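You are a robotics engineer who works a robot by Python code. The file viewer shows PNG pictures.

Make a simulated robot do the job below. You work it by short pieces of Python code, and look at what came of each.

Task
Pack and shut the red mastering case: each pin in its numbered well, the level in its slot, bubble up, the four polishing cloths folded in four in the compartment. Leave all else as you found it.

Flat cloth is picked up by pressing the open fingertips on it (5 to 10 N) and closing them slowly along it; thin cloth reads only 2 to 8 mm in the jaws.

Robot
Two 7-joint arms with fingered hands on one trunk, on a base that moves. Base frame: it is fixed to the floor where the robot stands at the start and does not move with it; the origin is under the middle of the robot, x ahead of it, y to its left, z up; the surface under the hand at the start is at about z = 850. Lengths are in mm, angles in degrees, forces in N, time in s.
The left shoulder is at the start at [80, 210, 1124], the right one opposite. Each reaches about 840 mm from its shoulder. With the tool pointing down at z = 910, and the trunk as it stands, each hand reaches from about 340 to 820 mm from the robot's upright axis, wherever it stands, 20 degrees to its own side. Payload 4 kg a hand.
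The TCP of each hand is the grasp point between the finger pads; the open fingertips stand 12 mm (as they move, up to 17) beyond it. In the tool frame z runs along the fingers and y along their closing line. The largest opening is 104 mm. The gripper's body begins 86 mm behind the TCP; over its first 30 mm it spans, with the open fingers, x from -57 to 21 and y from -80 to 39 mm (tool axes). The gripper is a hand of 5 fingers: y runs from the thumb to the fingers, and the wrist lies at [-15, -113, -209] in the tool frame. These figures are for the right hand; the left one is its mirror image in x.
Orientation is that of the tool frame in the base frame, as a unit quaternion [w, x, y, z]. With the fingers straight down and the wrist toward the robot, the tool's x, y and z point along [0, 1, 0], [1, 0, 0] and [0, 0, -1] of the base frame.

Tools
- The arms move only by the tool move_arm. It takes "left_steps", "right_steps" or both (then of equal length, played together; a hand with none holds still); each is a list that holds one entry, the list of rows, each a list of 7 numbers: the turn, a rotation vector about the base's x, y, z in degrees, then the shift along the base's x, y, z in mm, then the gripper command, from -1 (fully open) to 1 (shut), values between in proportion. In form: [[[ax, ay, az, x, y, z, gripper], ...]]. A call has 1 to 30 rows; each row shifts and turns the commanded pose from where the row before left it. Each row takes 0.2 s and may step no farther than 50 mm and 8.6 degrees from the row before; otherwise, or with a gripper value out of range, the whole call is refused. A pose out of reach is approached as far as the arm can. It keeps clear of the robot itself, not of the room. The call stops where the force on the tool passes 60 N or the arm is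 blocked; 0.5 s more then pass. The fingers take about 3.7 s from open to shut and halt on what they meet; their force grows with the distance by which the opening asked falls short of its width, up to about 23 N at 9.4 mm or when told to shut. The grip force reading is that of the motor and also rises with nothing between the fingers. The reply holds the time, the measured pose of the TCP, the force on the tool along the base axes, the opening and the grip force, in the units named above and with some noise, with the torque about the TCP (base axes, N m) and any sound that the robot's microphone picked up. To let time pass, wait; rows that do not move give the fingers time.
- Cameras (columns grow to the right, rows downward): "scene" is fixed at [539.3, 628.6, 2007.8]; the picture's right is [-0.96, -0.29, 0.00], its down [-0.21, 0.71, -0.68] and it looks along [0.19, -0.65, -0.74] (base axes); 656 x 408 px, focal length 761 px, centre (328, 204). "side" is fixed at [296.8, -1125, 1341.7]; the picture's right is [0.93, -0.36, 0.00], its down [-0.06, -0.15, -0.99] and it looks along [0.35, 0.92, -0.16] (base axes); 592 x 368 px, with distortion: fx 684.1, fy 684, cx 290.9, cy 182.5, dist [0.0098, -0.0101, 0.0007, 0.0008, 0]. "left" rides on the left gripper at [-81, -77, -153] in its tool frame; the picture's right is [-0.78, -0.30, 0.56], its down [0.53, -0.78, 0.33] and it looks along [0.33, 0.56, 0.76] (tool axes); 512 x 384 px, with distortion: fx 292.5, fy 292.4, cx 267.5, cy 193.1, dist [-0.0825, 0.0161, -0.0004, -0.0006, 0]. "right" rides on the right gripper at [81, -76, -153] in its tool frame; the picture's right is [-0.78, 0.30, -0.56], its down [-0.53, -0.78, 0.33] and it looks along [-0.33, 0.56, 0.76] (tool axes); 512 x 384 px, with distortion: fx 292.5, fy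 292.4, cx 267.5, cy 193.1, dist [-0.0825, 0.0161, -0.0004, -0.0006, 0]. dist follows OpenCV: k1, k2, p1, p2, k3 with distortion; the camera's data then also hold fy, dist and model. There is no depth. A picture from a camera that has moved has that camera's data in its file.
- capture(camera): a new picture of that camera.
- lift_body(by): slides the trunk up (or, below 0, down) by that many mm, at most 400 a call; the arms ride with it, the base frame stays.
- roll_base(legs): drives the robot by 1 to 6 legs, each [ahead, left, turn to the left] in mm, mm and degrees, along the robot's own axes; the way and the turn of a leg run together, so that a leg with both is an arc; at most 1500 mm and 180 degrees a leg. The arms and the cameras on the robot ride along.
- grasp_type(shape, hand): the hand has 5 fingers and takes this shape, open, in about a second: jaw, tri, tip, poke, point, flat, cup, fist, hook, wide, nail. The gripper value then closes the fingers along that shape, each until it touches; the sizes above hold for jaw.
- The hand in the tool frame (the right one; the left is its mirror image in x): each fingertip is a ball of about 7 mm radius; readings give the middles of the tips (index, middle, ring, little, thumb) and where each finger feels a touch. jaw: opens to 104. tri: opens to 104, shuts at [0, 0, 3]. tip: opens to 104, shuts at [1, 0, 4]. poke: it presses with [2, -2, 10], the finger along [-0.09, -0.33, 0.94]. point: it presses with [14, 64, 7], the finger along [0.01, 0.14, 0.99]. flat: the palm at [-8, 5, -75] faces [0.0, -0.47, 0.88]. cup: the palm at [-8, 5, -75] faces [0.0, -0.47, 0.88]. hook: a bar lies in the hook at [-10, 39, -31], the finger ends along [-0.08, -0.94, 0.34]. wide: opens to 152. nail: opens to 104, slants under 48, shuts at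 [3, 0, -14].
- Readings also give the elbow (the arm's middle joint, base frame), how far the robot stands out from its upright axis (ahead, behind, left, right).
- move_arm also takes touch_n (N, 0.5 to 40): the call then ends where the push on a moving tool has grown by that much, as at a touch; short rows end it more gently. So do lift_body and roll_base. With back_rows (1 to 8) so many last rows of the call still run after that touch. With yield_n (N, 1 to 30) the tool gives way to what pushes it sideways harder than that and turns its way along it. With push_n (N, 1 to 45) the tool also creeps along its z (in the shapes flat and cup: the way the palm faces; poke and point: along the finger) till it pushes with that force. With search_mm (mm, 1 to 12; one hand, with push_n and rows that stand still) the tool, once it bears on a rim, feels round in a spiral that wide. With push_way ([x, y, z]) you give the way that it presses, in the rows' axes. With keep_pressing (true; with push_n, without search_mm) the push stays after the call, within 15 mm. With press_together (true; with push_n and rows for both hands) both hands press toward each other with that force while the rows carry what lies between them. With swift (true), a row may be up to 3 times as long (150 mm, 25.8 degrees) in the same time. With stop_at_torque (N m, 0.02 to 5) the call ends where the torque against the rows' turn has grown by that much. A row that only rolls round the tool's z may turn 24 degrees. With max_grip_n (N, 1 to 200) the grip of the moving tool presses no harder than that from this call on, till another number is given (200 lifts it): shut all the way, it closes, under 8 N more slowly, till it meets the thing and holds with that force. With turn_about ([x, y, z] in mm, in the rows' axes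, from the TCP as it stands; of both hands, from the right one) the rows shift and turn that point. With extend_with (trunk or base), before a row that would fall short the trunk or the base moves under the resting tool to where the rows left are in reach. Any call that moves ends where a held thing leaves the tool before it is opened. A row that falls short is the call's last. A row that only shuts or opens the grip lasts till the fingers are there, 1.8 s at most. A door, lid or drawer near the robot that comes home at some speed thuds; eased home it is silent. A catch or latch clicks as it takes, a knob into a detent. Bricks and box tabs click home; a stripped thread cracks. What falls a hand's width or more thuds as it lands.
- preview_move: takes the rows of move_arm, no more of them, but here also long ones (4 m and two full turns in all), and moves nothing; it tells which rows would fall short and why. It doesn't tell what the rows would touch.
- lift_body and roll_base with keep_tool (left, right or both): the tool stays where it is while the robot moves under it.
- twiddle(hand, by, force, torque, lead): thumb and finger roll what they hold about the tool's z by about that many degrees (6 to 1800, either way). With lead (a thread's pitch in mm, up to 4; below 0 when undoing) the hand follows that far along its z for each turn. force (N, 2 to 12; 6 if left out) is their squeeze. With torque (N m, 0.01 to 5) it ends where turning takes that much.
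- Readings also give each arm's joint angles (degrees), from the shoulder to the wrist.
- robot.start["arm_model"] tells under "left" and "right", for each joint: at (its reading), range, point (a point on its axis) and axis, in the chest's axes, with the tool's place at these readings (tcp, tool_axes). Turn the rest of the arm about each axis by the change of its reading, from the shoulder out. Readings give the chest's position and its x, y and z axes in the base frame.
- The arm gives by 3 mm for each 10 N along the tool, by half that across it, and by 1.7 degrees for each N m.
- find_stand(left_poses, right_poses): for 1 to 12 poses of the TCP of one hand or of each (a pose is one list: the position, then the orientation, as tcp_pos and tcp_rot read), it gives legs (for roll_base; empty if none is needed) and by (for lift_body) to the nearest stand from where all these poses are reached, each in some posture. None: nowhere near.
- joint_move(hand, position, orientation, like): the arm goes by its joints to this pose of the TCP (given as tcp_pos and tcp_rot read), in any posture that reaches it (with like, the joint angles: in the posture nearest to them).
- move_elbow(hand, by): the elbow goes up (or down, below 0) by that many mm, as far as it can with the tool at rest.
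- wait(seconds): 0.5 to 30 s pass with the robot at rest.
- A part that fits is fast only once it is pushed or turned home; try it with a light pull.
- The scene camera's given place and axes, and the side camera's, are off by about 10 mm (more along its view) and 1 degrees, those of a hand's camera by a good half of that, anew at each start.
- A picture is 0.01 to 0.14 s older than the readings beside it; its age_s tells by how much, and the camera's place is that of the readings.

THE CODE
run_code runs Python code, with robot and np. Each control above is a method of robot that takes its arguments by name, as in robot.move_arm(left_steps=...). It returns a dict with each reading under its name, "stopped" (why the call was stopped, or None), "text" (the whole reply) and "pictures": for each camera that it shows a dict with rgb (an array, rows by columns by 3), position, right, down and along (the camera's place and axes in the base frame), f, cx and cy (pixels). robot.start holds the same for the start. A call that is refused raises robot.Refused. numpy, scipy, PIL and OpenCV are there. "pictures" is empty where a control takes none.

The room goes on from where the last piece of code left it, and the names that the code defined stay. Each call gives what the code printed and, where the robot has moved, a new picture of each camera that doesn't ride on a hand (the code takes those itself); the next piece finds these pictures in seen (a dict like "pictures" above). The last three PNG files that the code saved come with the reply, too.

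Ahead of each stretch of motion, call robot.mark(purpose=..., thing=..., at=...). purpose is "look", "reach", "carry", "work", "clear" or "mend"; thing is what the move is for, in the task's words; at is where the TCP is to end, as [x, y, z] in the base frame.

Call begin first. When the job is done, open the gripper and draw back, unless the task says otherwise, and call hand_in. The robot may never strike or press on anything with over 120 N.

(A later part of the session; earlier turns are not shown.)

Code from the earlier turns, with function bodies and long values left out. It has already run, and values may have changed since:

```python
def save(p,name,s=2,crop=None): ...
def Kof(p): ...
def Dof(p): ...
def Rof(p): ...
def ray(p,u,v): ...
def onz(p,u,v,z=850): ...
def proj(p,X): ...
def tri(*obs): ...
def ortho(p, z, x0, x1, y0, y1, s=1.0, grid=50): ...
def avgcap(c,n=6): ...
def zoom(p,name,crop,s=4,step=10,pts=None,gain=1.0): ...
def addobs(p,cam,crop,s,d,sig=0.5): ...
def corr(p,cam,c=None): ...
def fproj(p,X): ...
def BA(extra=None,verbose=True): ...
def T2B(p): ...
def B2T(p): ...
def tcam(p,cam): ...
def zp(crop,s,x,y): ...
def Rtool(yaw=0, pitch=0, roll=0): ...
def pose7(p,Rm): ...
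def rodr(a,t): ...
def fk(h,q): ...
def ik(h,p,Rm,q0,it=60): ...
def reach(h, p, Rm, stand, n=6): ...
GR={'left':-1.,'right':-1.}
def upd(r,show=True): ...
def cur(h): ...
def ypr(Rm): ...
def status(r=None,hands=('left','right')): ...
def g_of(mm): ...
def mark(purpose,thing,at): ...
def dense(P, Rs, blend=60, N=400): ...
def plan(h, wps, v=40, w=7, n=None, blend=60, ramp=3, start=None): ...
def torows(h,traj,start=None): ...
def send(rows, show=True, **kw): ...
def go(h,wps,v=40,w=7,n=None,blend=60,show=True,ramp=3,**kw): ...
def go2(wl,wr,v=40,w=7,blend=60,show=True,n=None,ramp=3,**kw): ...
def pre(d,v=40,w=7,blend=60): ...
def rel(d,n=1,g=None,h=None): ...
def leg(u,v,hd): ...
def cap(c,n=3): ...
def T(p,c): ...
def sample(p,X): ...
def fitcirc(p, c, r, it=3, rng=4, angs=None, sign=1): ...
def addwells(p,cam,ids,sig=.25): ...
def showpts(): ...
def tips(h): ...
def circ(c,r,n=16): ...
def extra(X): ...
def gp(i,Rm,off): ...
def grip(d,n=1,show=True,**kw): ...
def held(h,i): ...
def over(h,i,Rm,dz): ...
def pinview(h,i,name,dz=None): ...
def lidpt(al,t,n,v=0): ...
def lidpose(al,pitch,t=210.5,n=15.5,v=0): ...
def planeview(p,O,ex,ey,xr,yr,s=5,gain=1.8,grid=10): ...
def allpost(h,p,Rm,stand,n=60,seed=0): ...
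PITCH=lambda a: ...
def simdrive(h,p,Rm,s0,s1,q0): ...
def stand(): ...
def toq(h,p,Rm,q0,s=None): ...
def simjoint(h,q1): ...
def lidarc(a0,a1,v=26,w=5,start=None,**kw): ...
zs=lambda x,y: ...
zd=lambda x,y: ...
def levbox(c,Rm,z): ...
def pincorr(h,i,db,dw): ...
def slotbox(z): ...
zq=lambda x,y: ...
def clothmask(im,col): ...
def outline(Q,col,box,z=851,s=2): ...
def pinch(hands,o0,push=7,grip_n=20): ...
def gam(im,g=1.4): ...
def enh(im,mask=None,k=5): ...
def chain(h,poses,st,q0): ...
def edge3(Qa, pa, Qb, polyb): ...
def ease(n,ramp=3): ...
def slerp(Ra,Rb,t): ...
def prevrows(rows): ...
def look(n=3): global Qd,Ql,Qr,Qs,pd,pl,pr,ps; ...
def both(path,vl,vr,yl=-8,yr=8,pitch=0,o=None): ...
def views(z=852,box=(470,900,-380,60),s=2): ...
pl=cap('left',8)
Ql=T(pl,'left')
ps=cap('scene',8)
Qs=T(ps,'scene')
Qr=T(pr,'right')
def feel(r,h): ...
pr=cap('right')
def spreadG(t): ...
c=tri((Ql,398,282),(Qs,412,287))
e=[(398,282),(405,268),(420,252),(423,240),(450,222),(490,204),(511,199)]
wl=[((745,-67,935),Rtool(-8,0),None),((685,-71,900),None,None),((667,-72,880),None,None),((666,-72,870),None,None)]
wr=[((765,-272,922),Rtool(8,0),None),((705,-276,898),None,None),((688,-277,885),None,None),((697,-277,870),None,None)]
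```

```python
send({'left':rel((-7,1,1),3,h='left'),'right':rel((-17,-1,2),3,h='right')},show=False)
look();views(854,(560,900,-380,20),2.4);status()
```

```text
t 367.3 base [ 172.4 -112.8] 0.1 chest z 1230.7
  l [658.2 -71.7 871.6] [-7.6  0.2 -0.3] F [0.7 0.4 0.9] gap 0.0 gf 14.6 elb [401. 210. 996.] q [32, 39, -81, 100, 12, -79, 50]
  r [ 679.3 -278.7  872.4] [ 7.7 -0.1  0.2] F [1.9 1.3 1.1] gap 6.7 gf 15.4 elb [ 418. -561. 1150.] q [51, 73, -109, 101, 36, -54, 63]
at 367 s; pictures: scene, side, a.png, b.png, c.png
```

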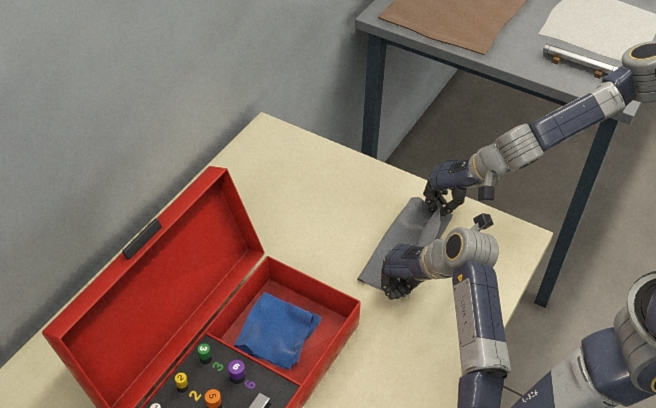

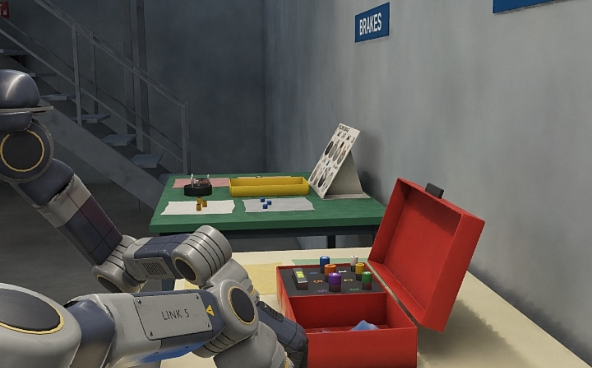

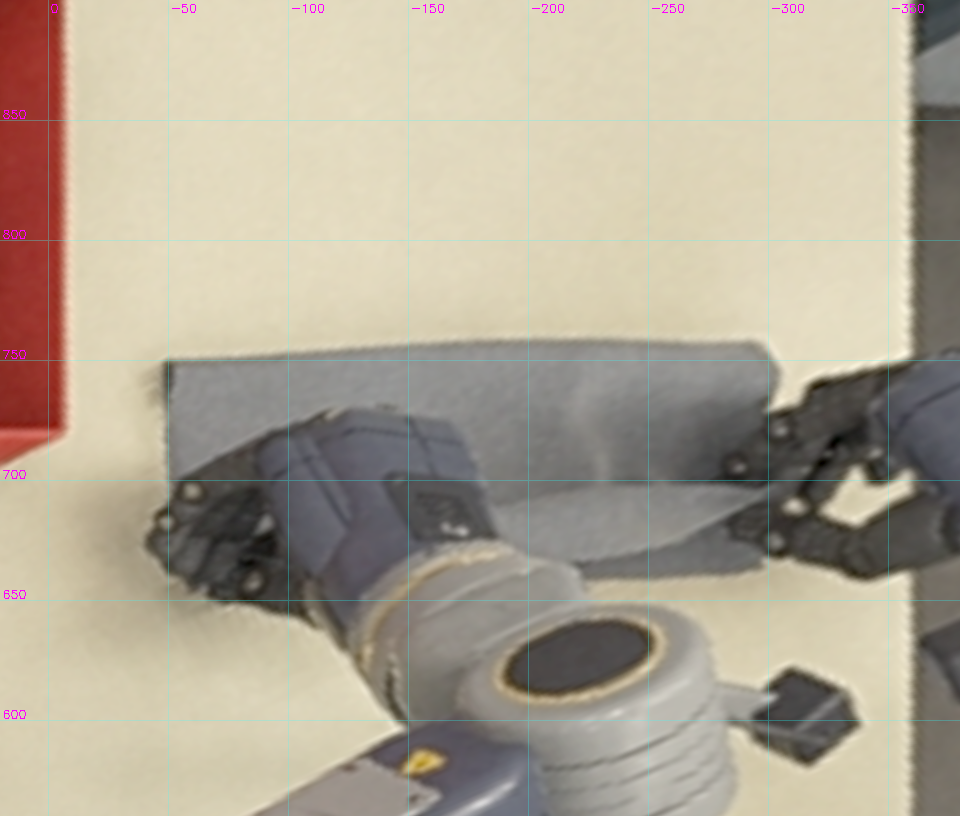

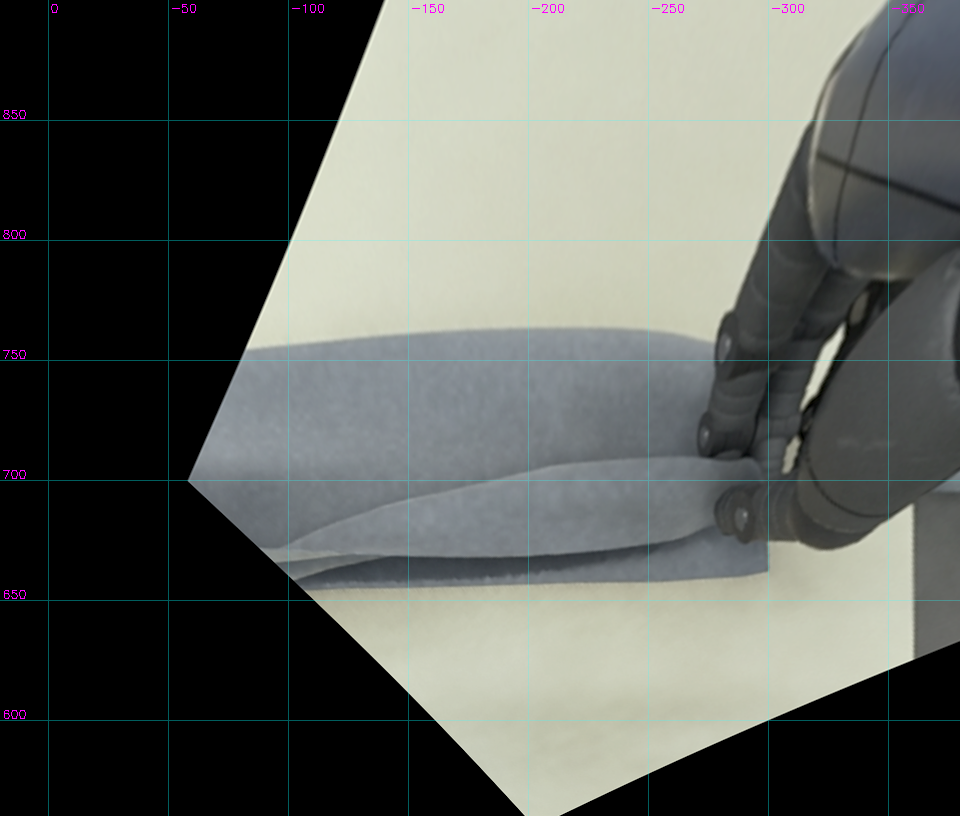

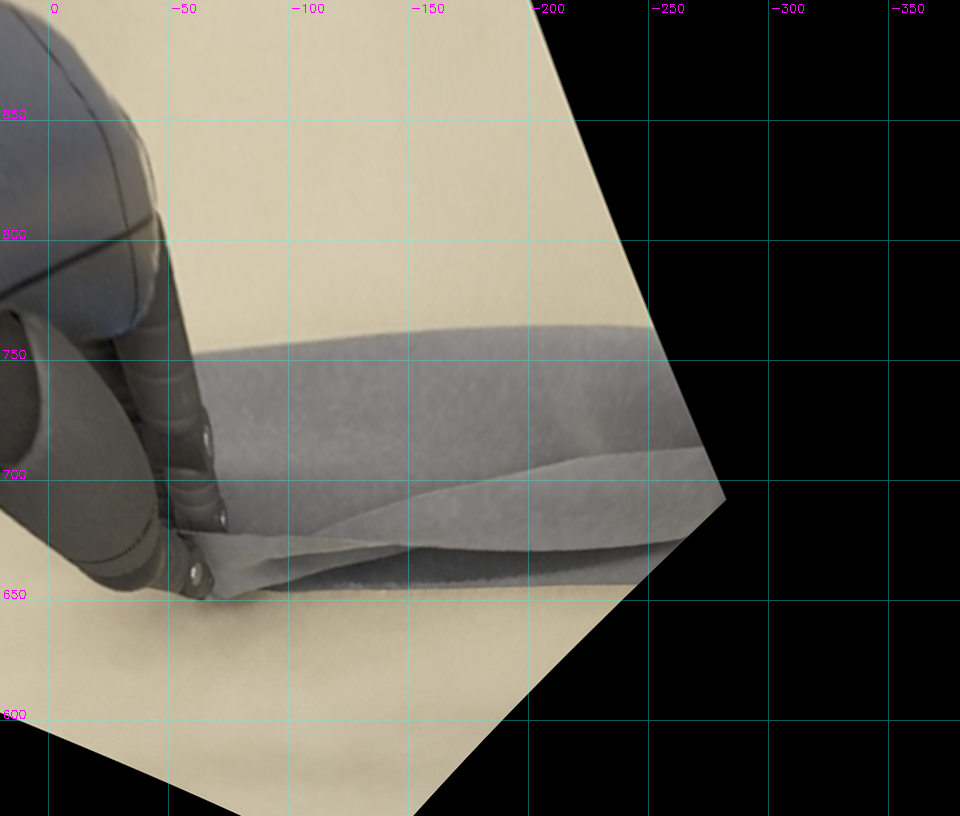

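```python
wl=[((700,-70,905),None,None),((790,-66,935),None,None),((735,-69,914),None,None),((695,-71,888),None,None),((677,-72,870),None,None)]
wr=[((725,-276,897),None,None),((805,-271,911),None,None),((755,-274,899),None,None),((727,-276,885),None,None),((715,-277,870),None,None)]
mark('mend','grey polishing cloth',(677,-72,870))
go2(wl[:2],wr[:2],v=22,blend=30,show=False)
go2(wl[2:],wr[2:],v=18,blend=25)
look()
views(854,(560,900,-380,20),2.4)
```

```text
> left joints allow a turn about the tool's z of: [190.0, -70.0]
  > right joints allow a turn about the tool's z of: [160.0, -20.0]
t 372.3 base [ 172.4 -112.8] 0.1 chest z 1230.9
  l [676.5 -71.9 869.5] [-7.6  0.2 -0.3] F [ 0.8 -0.1  1.7] gap 0.0 gf 15.0 elb [ 413.  209. 1004.] q [30, 42, -79, 96, 14, -76, 49]
  r [ 714.6 -276.9  869.8] [ 7.7 -0.1  0.1] F [ 1.2  1.  -1.5] gap 6.7 gf 15.0 elb [ 437. -547. 1154.] q [46, 74, -107, 94, 40, -51, 60]
at 372 s; pictures: scene, side, a.png, b.png, c.png
```

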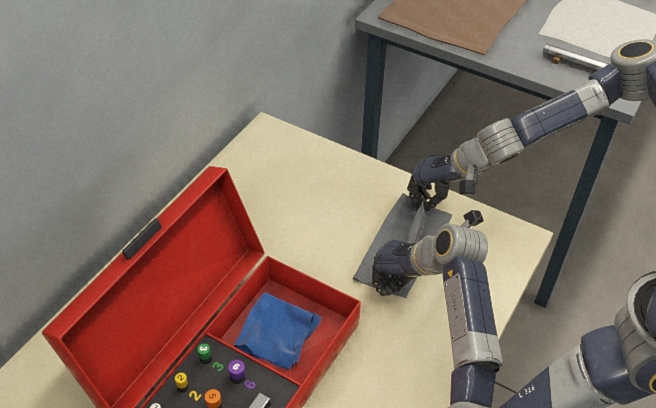

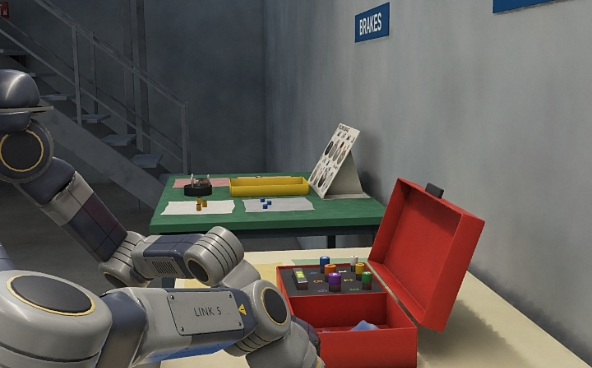

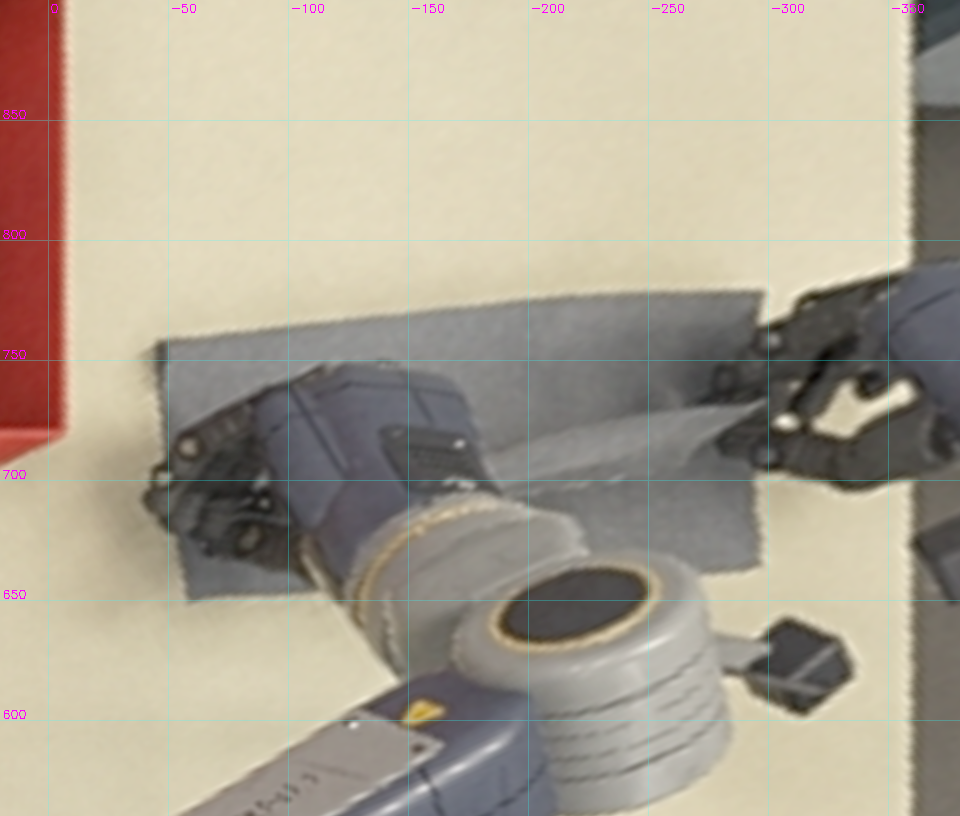

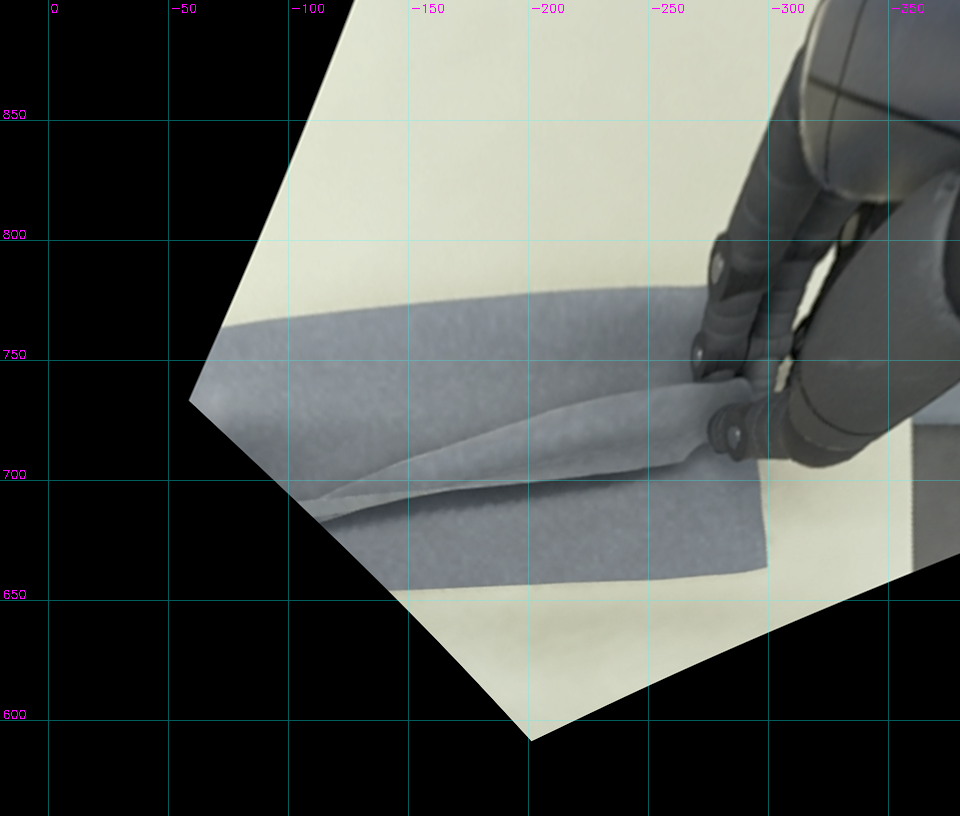

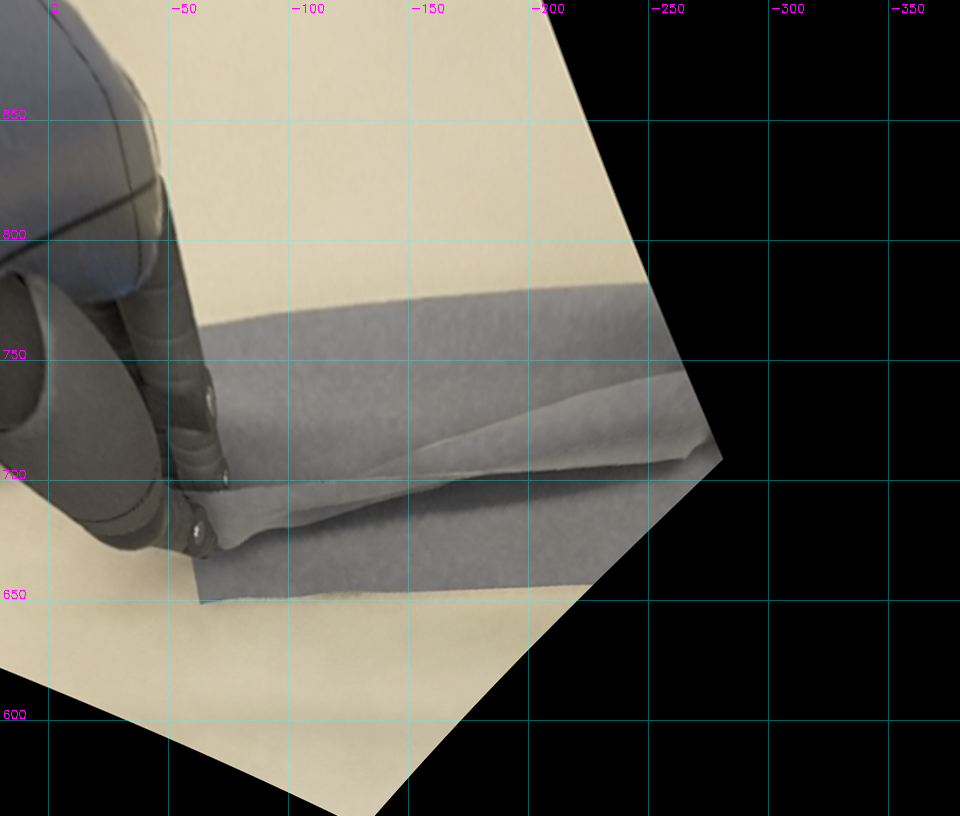

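```python
mark('clear','grey polishing cloth',(650,-85,915))
g=g_of(40)
rl=rel((-26,0,-2),6,g=g,h='left')+rel((-10,0,2),2,g=g,h='left');rr=rel((-28,-2,-3),6,g=g,h='right')+rel((-22,-2,0),2,g=g,h='right')
rl+=rel((-2,-2,14),1,g=g_of(60),h='left')+rel((10,-10,34),2,g=g_of(60),h='left');rr+=rel((-4,-3,14),1,g=g,h='right')+rel((10,-14,34),2,g=g,h='right')
send({'left':rl,'right':rr})
look(5)
views(854,(560,900,-380,20),2.4)
```

```text
> left joints allow a turn about the tool's z of: [210.0, -120.0]
  > right joints allow a turn about the tool's z of: [130.0, -30.0]
t 375.1 base [ 172.4 -112.8] 0.1 chest z 1231.7
  l [648.6 -83.9 918. ] [-7.6  0.2 -0.3] F [-1.2 -0.4  1.2] gap 59.3 gf 0.0 elb [ 426.  203. 1012.] q [26, 44, -76, 104, 15, -87, 52]
  r [ 670.6 -298.1  915.1] [ 7.7 -0.1  0.2] F [ 0.9 -0.1  0.9] gap 39.8 gf 0.0 elb [ 403. -579. 1183.] q [55, 80, -106, 107, 43, -55, 60]
at 375 s; pictures: scene, side, a.png, b.png, c.png
```

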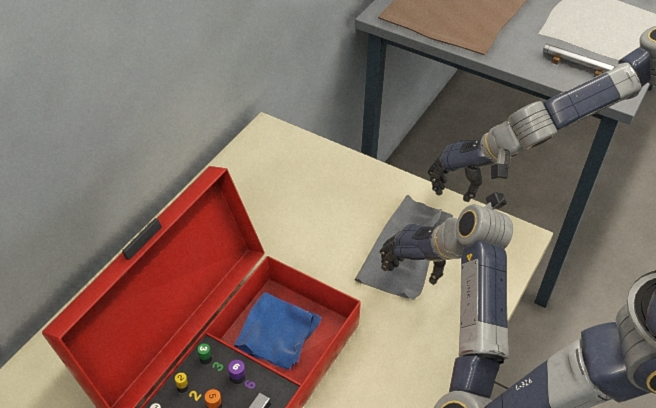

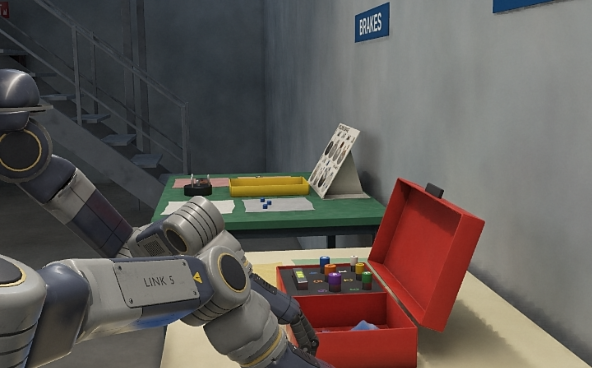

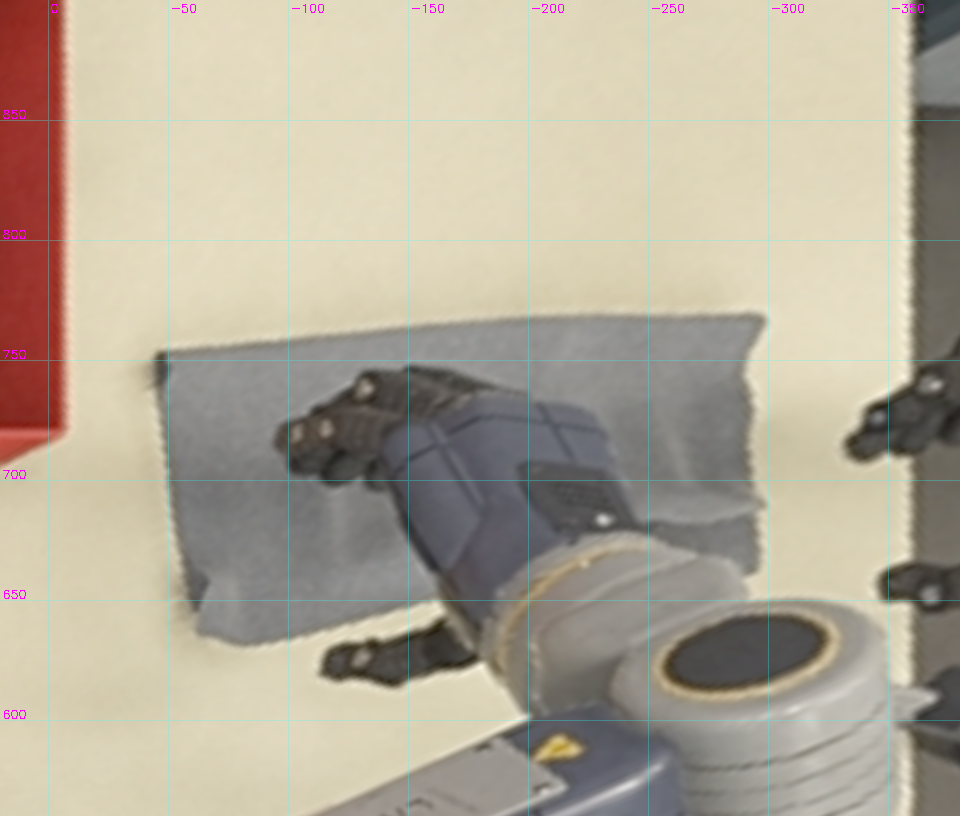

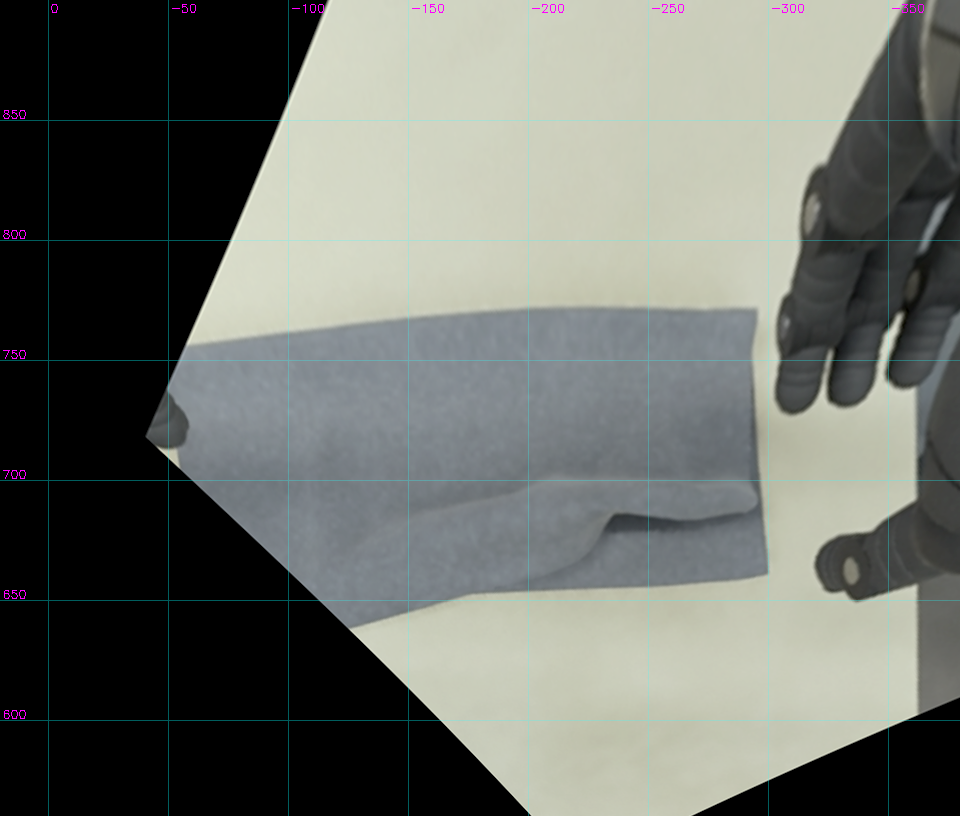

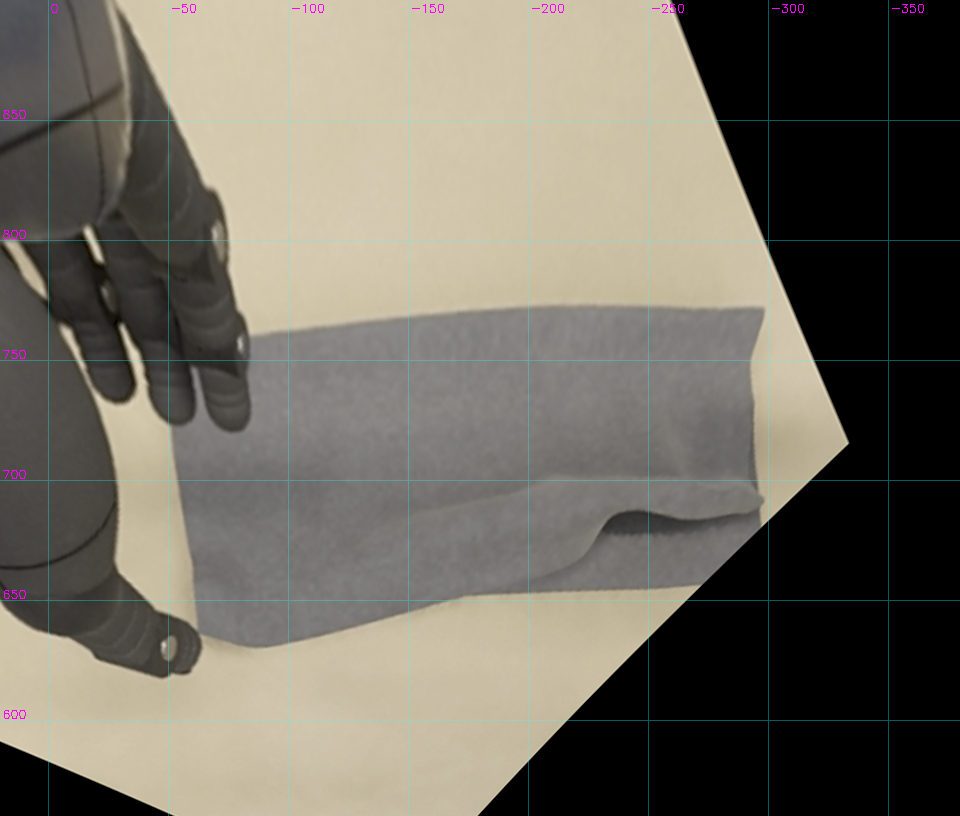

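```python
look(8)
print(proj(Qr,[(685,-235,860),(690,-297,860)]),proj(Qs,[(690,-297,860)]))
zoom(pr,'b.png',(90,170,290,320),6,step=10,gain=1.3)
zoom(ps,'a.png',(395,185,465,245),12,step=10,gain=1.2)
```

```text
[[182.  195.3]
 [245.6 238.3]] [[440.8 207.3]]
at 375 s; pictures: b.png, a.png
```

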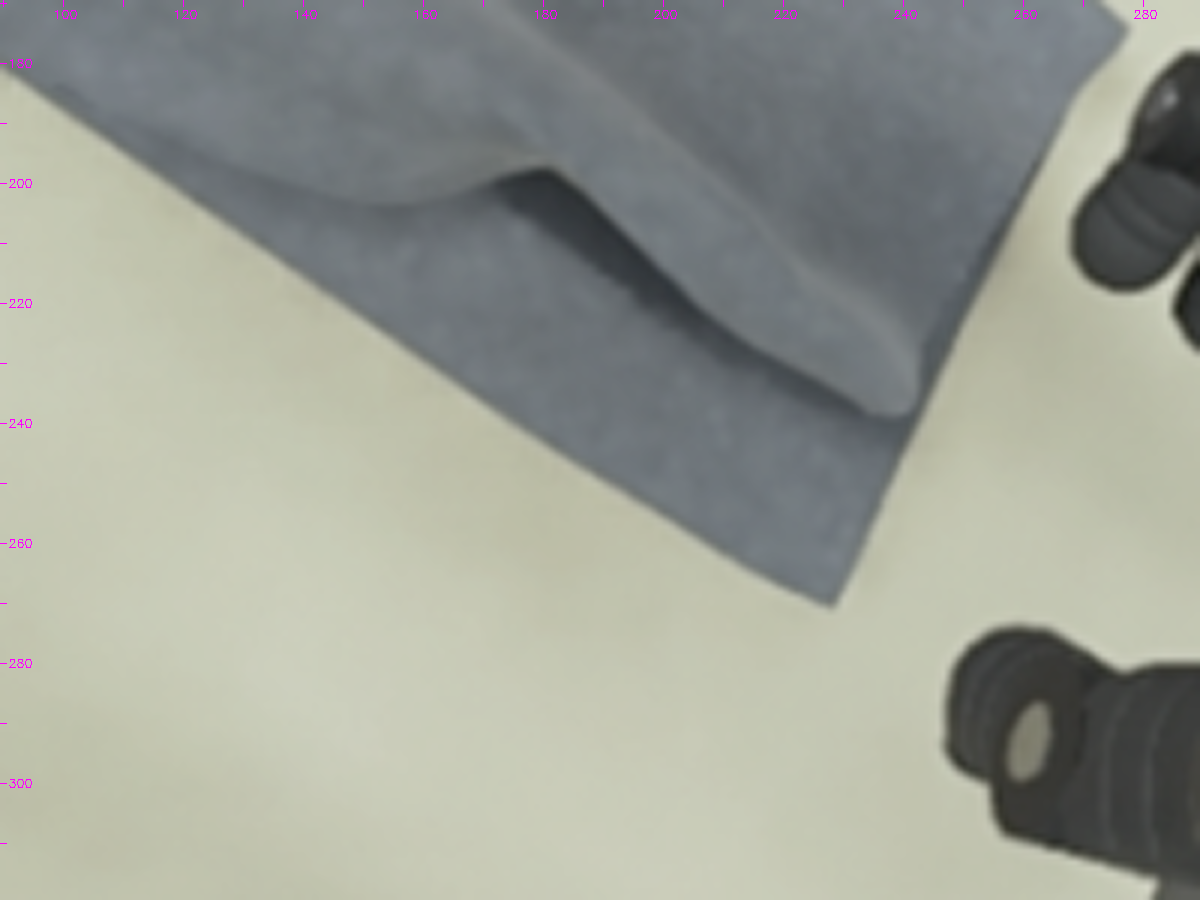

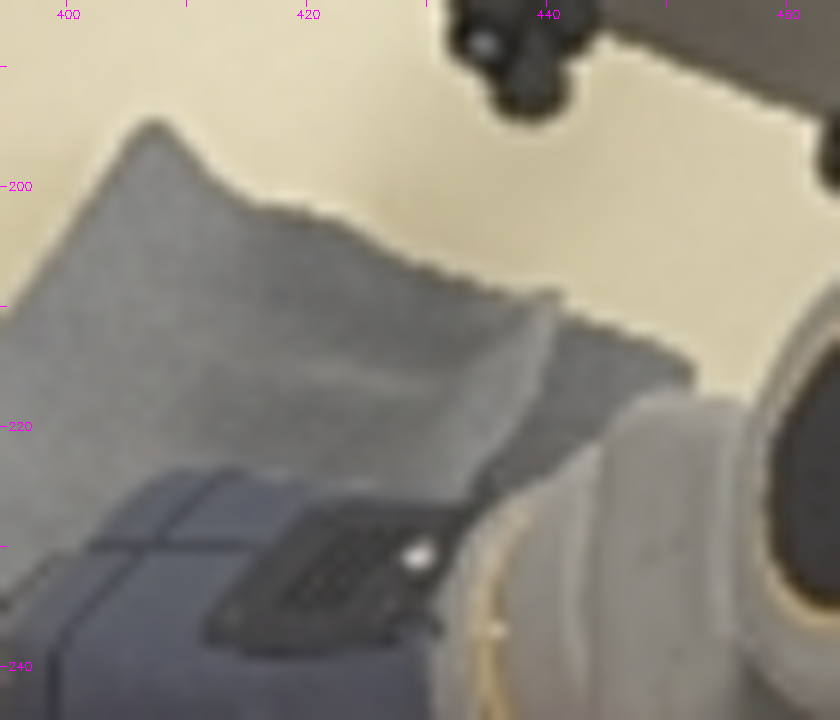

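```python
Rq=Rtool(-86,0.5)
wl=[((690,-150,925),Rtool(-62,0.5),90),((712,-175.5,895),Rq,90),((712,-175.5,868),Rq,90)]
wr=[((700,-385,960),Rtool(45,0),None)]
pre({'left':wl,'right':wr},v=30,w=7.5)
mark('reach','grey polishing cloth',(712,-175.5,864))
go2(wl,wr,v=30,w=7.5,blend=40)
mark('work','grey polishing cloth',(712,-175.5,862))
r=send({'left':[[0]*6+[GR['left']]]*4},push_n=7,show=False)
r=send({'left':[[0]*6+[g_of(o)] for o in np.arange(86,40,-4)]},push_n=7,max_grip_n=20);feel(r,'left')
look()
zoom(pl,'c.png',(120,60,512,384),3,step=20,gain=1.4)
zoom(pr,'b.png',(0,0,330,284),3,step=20,gain=1.4)
```

```text
15 rows: every row is in reach
left fingertips at the last pose, as now bent (base frame): [[632.0, -385.0, 864.0], [649.0, -388.0, 864.0], [666.0, -392.0, 868.0], [679.0, -396.0, 880.0], [652.0, -312.0, 864.0]]
right fingertips at the last pose, as now bent (base frame): [[600.0, -530.0, 956.0], [609.0, -545.0, 956.0], [618.0, -560.0, 960.0], [627.0, -572.0, 972.0], [556.0, -564.0, 957.0]]
  > left joints allow a turn about the tool's z of: [40.0, -170.0]
  > right joints allow a turn about the tool's z of: [20.0, -140.0]
t 378.4 base [ 172.4 -112.8] 0.1 chest z 1231.4
  l [ 712.3 -176.1  867.3] [-86.2   0.5   0. ] F [-1.  -0.5  1. ] gap 90.4 gf 0.0 elb [ 501.  149. 1072.] q [8, 59, -67, 55, 81, -64, -53]
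  r [ 699.7 -386.   959.9] [44.9  0.1 -0.1] F [-2.2  1.   0.3] gap 39.8 gf 0.0 elb [ 358. -605. 1216.] q [65, 86, -99, 87, 105, -48, -31]
  > left joints allow a turn about the tool's z of: [40.0, -170.0]
t 385.1 base [ 172.4 -112.8] 0.1 chest z 1231.4
  l [ 712.2 -176.7  861.5] [-86.1   0.7  -0.1] F [-0.8 -0.7  7.3] gap 26.9 gf 2.7 elb [ 499.  148. 1069.] q [8, 59, -67, 54, 81, -63, -53]
  r [ 699.3 -386.   959.9] [44.9  0.1 -0.1] F [-1.6  1.  -0.1] gap 39.8 gf 0.0 elb [ 359. -605. 1216.] q [65, 86, -99, 87, 105, -48, -31]
  tips [[-6.0, 17.9, 2.6], [10.4, 20.5, 3.3], [28.9, 18.1, 0.5], [43.0, 19.8, -12.1], [-1.2, -11.0, 0.9]] touch None torque(tool) [ 0.2  0.2 -0. ] mean F [-0.11, -0.03, 6.41]
at 386 s; pictures: scene, side, c.png, b.png
```

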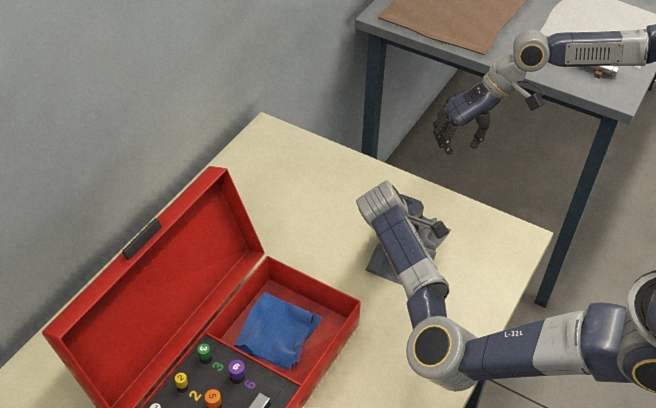

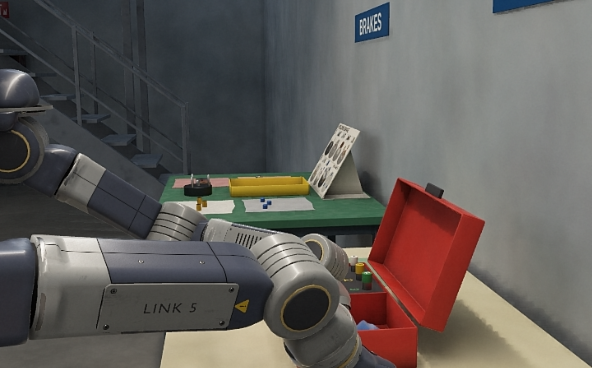

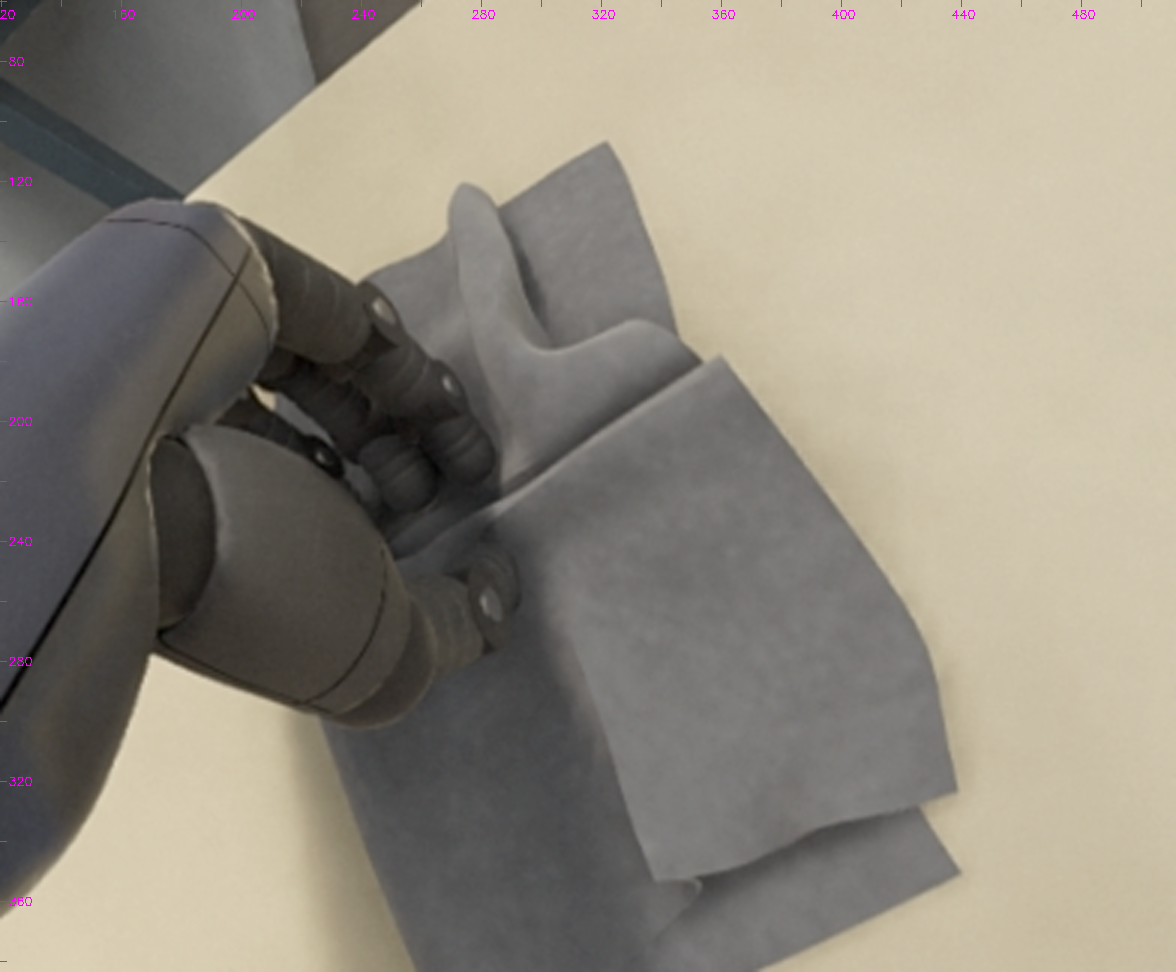

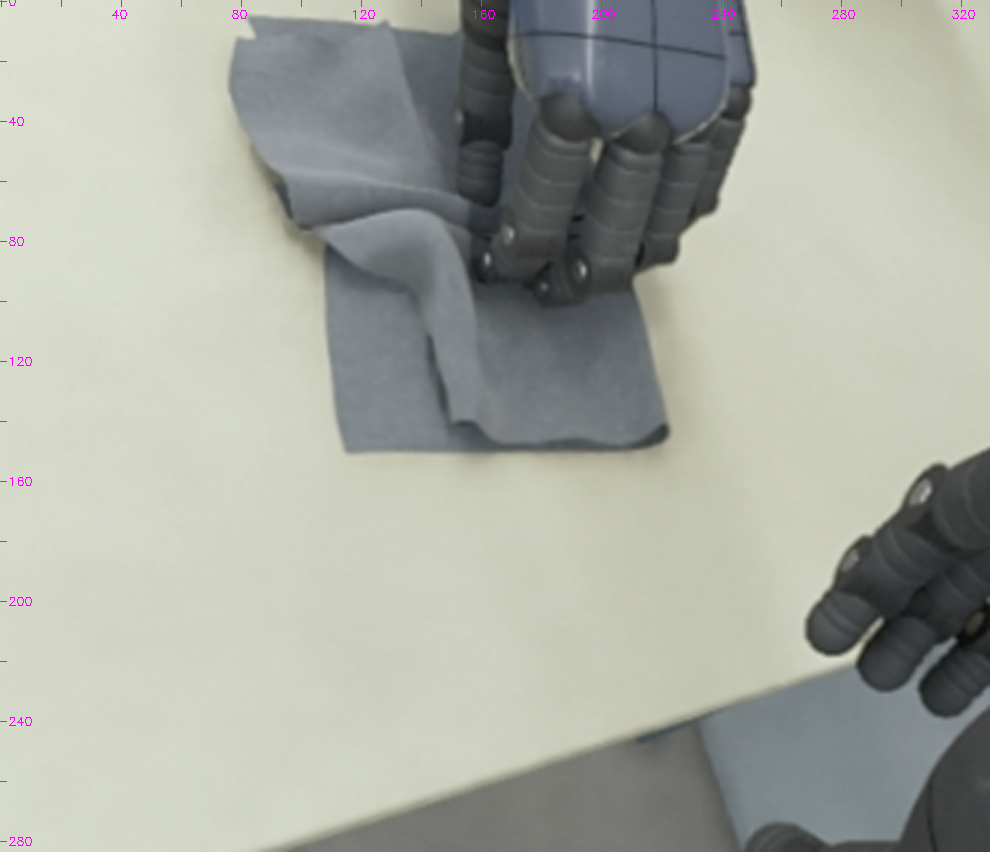

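```python
look(6)
views(854,(600,820,-320,-40),3.5)
print(tri((Ql,360,179),(Qr,98,74)),tri((Ql,332,166),(Qr,125,88)),tri((Ql,438,323),(Qr,79,13)),tri((Ql,439,350),(Qr,83,5)),tri((Ql,337,353),(Qr,128,7)),tri((Ql,322,107),(Qr,115,150)),tri((Ql,274,121),(Qr,152,140)))
```

```text
(array([ 647.2, -185.8,  859.7]), [0.2, 0.2]) (array([ 662.8, -203.2,  862.8]), [4.5, 4.5]) (array([ 646.1, -101.7,  848.1]), [0.2, 0.2]) (array([651.4, -90.8, 849. ]), [0.4, 0.4]) (array([ 692.3, -102.9,  867.2]), [0.9, 0.9]) (array([ 647.8, -260.3,  850.7]), [0.2, 0.2]) (array([ 679.9, -260.6,  866.5]), [2.4, 2.4])
at 386 s; pictures: a.png, b.png, c.png
```

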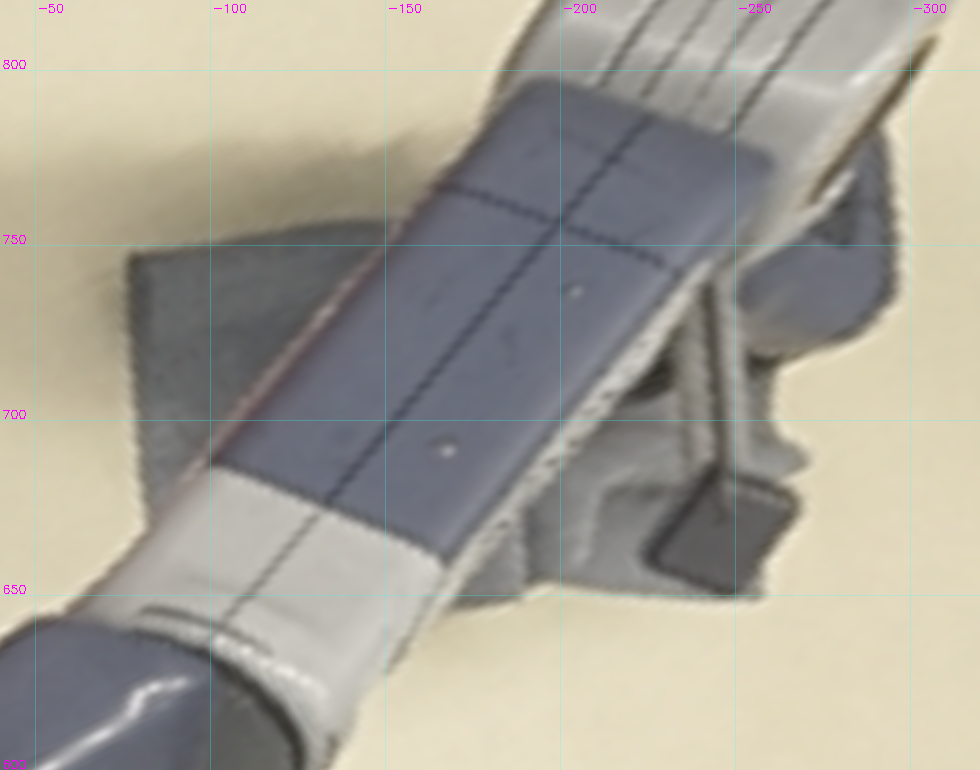

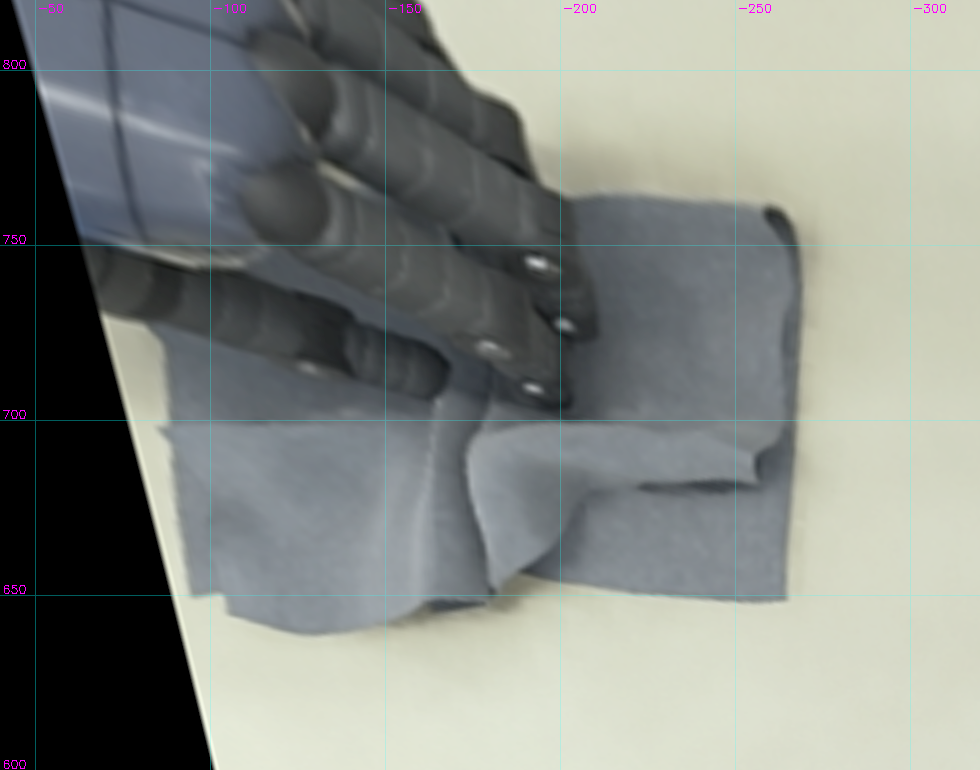

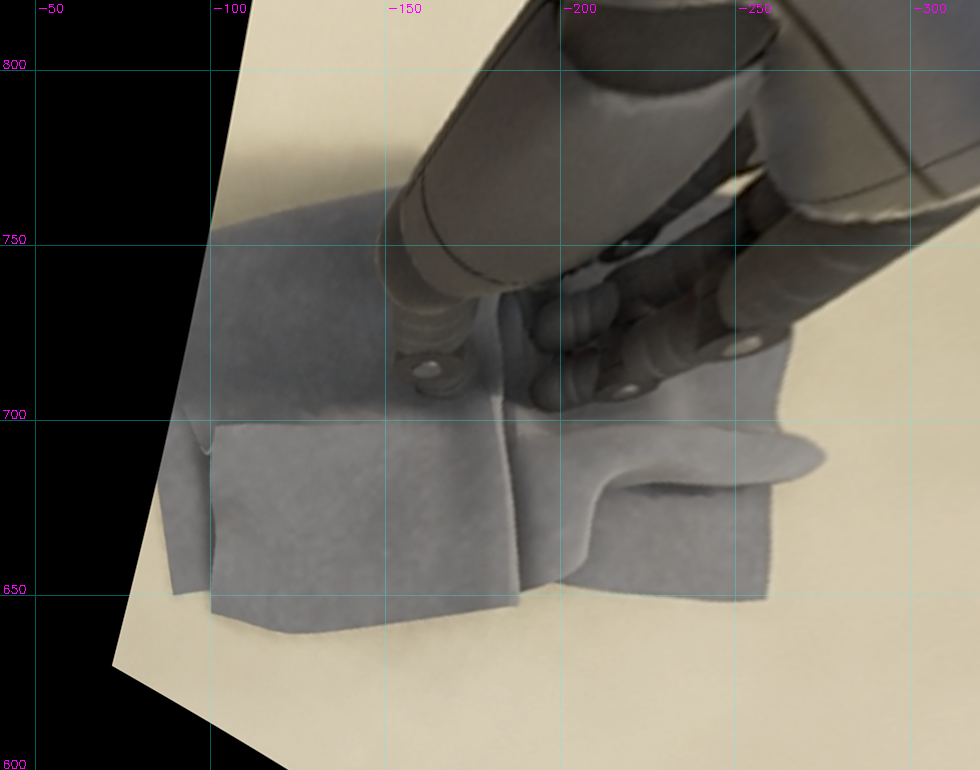

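```python
r=send({'left':[[0]*6+[g] for g in [g_of(o) for o in np.arange(23,6,-4)]+[1.]*2]},push_n=7,max_grip_n=20);feel(r,'left')
look();c0=(pl,pr,Ql,Qr)
zoom(pl,'a.png',(120,60,512,384),3,step=20,gain=1.4)
mark('carry','grey polishing cloth',(712,-176,890))
r=send({'left':rel((0,0,31),5,h='left')});feel(r,'left')
look()
zoom(pl,'c.png',(120,60,512,384),3,step=20,gain=1.4)
zoom(pr,'b.png',(40,0,280,200),4,step=20,gain=1.4)
```

```text
> left joints allow a turn about the tool's z of: [40.0, -170.0]
t 387.5 base [ 172.4 -112.8] 0.1 chest z 1231.4
  l [ 712.5 -176.   861.4] [-86.1   0.6   0.1] F [ 0.3 -0.   8.3] gap 11.5 gf 19.3 elb [ 499.  148. 1069.] q [8, 59, -67, 54, 81, -63, -53]
  r [ 699.3 -385.9  959.9] [44.9  0.1 -0.1] F [-1.5  0.7 -0.1] gap 39.8 gf 0.0 elb [ 359. -605. 1216.] q [65, 86, -99, 87, 105, -48, -31]
  tips [[-4.9, 12.0, 3.2], [10.6, 13.0, 3.0], [28.6, 8.1, 0.2], [42.9, 11.3, -12.4], [-1.4, -2.2, 0.1]] touch None torque(tool) [0.1 0.1 0.1] mean F [-0.04, 0.03, 6.55]
  > left joints allow a turn about the tool's z of: [40.0, -170.0]
t 389.0 base [ 172.4 -112.8] 0.1 chest z 1231.4
  l [ 712.7 -176.   889. ] [-86.1   0.3   0. ] F [0.1 0.1 0.9] gap 3.7 gf 20.2 elb [ 503.  152. 1078.] q [9, 61, -66, 57, 81, -66, -50]
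  r [ 699.6 -385.9  959.8] [44.9  0.1 -0.1] F [-1.7  1.1  0.1] gap 39.8 gf 0.0 elb [ 359. -605. 1216.] q [65, 86, -99, 87, 105, -48, -31]
  tips [[-5.0, 11.1, 3.9], [10.1, 10.6, 3.8], [27.7, 5.3, -0.2], [41.9, 7.2, -11.3], [-1.2, -1.4, 1.7]] touch None torque(tool) [0.  0.  0.2] mean F None
at 389 s; pictures: scene, side, a.png, c.png, b.png
```

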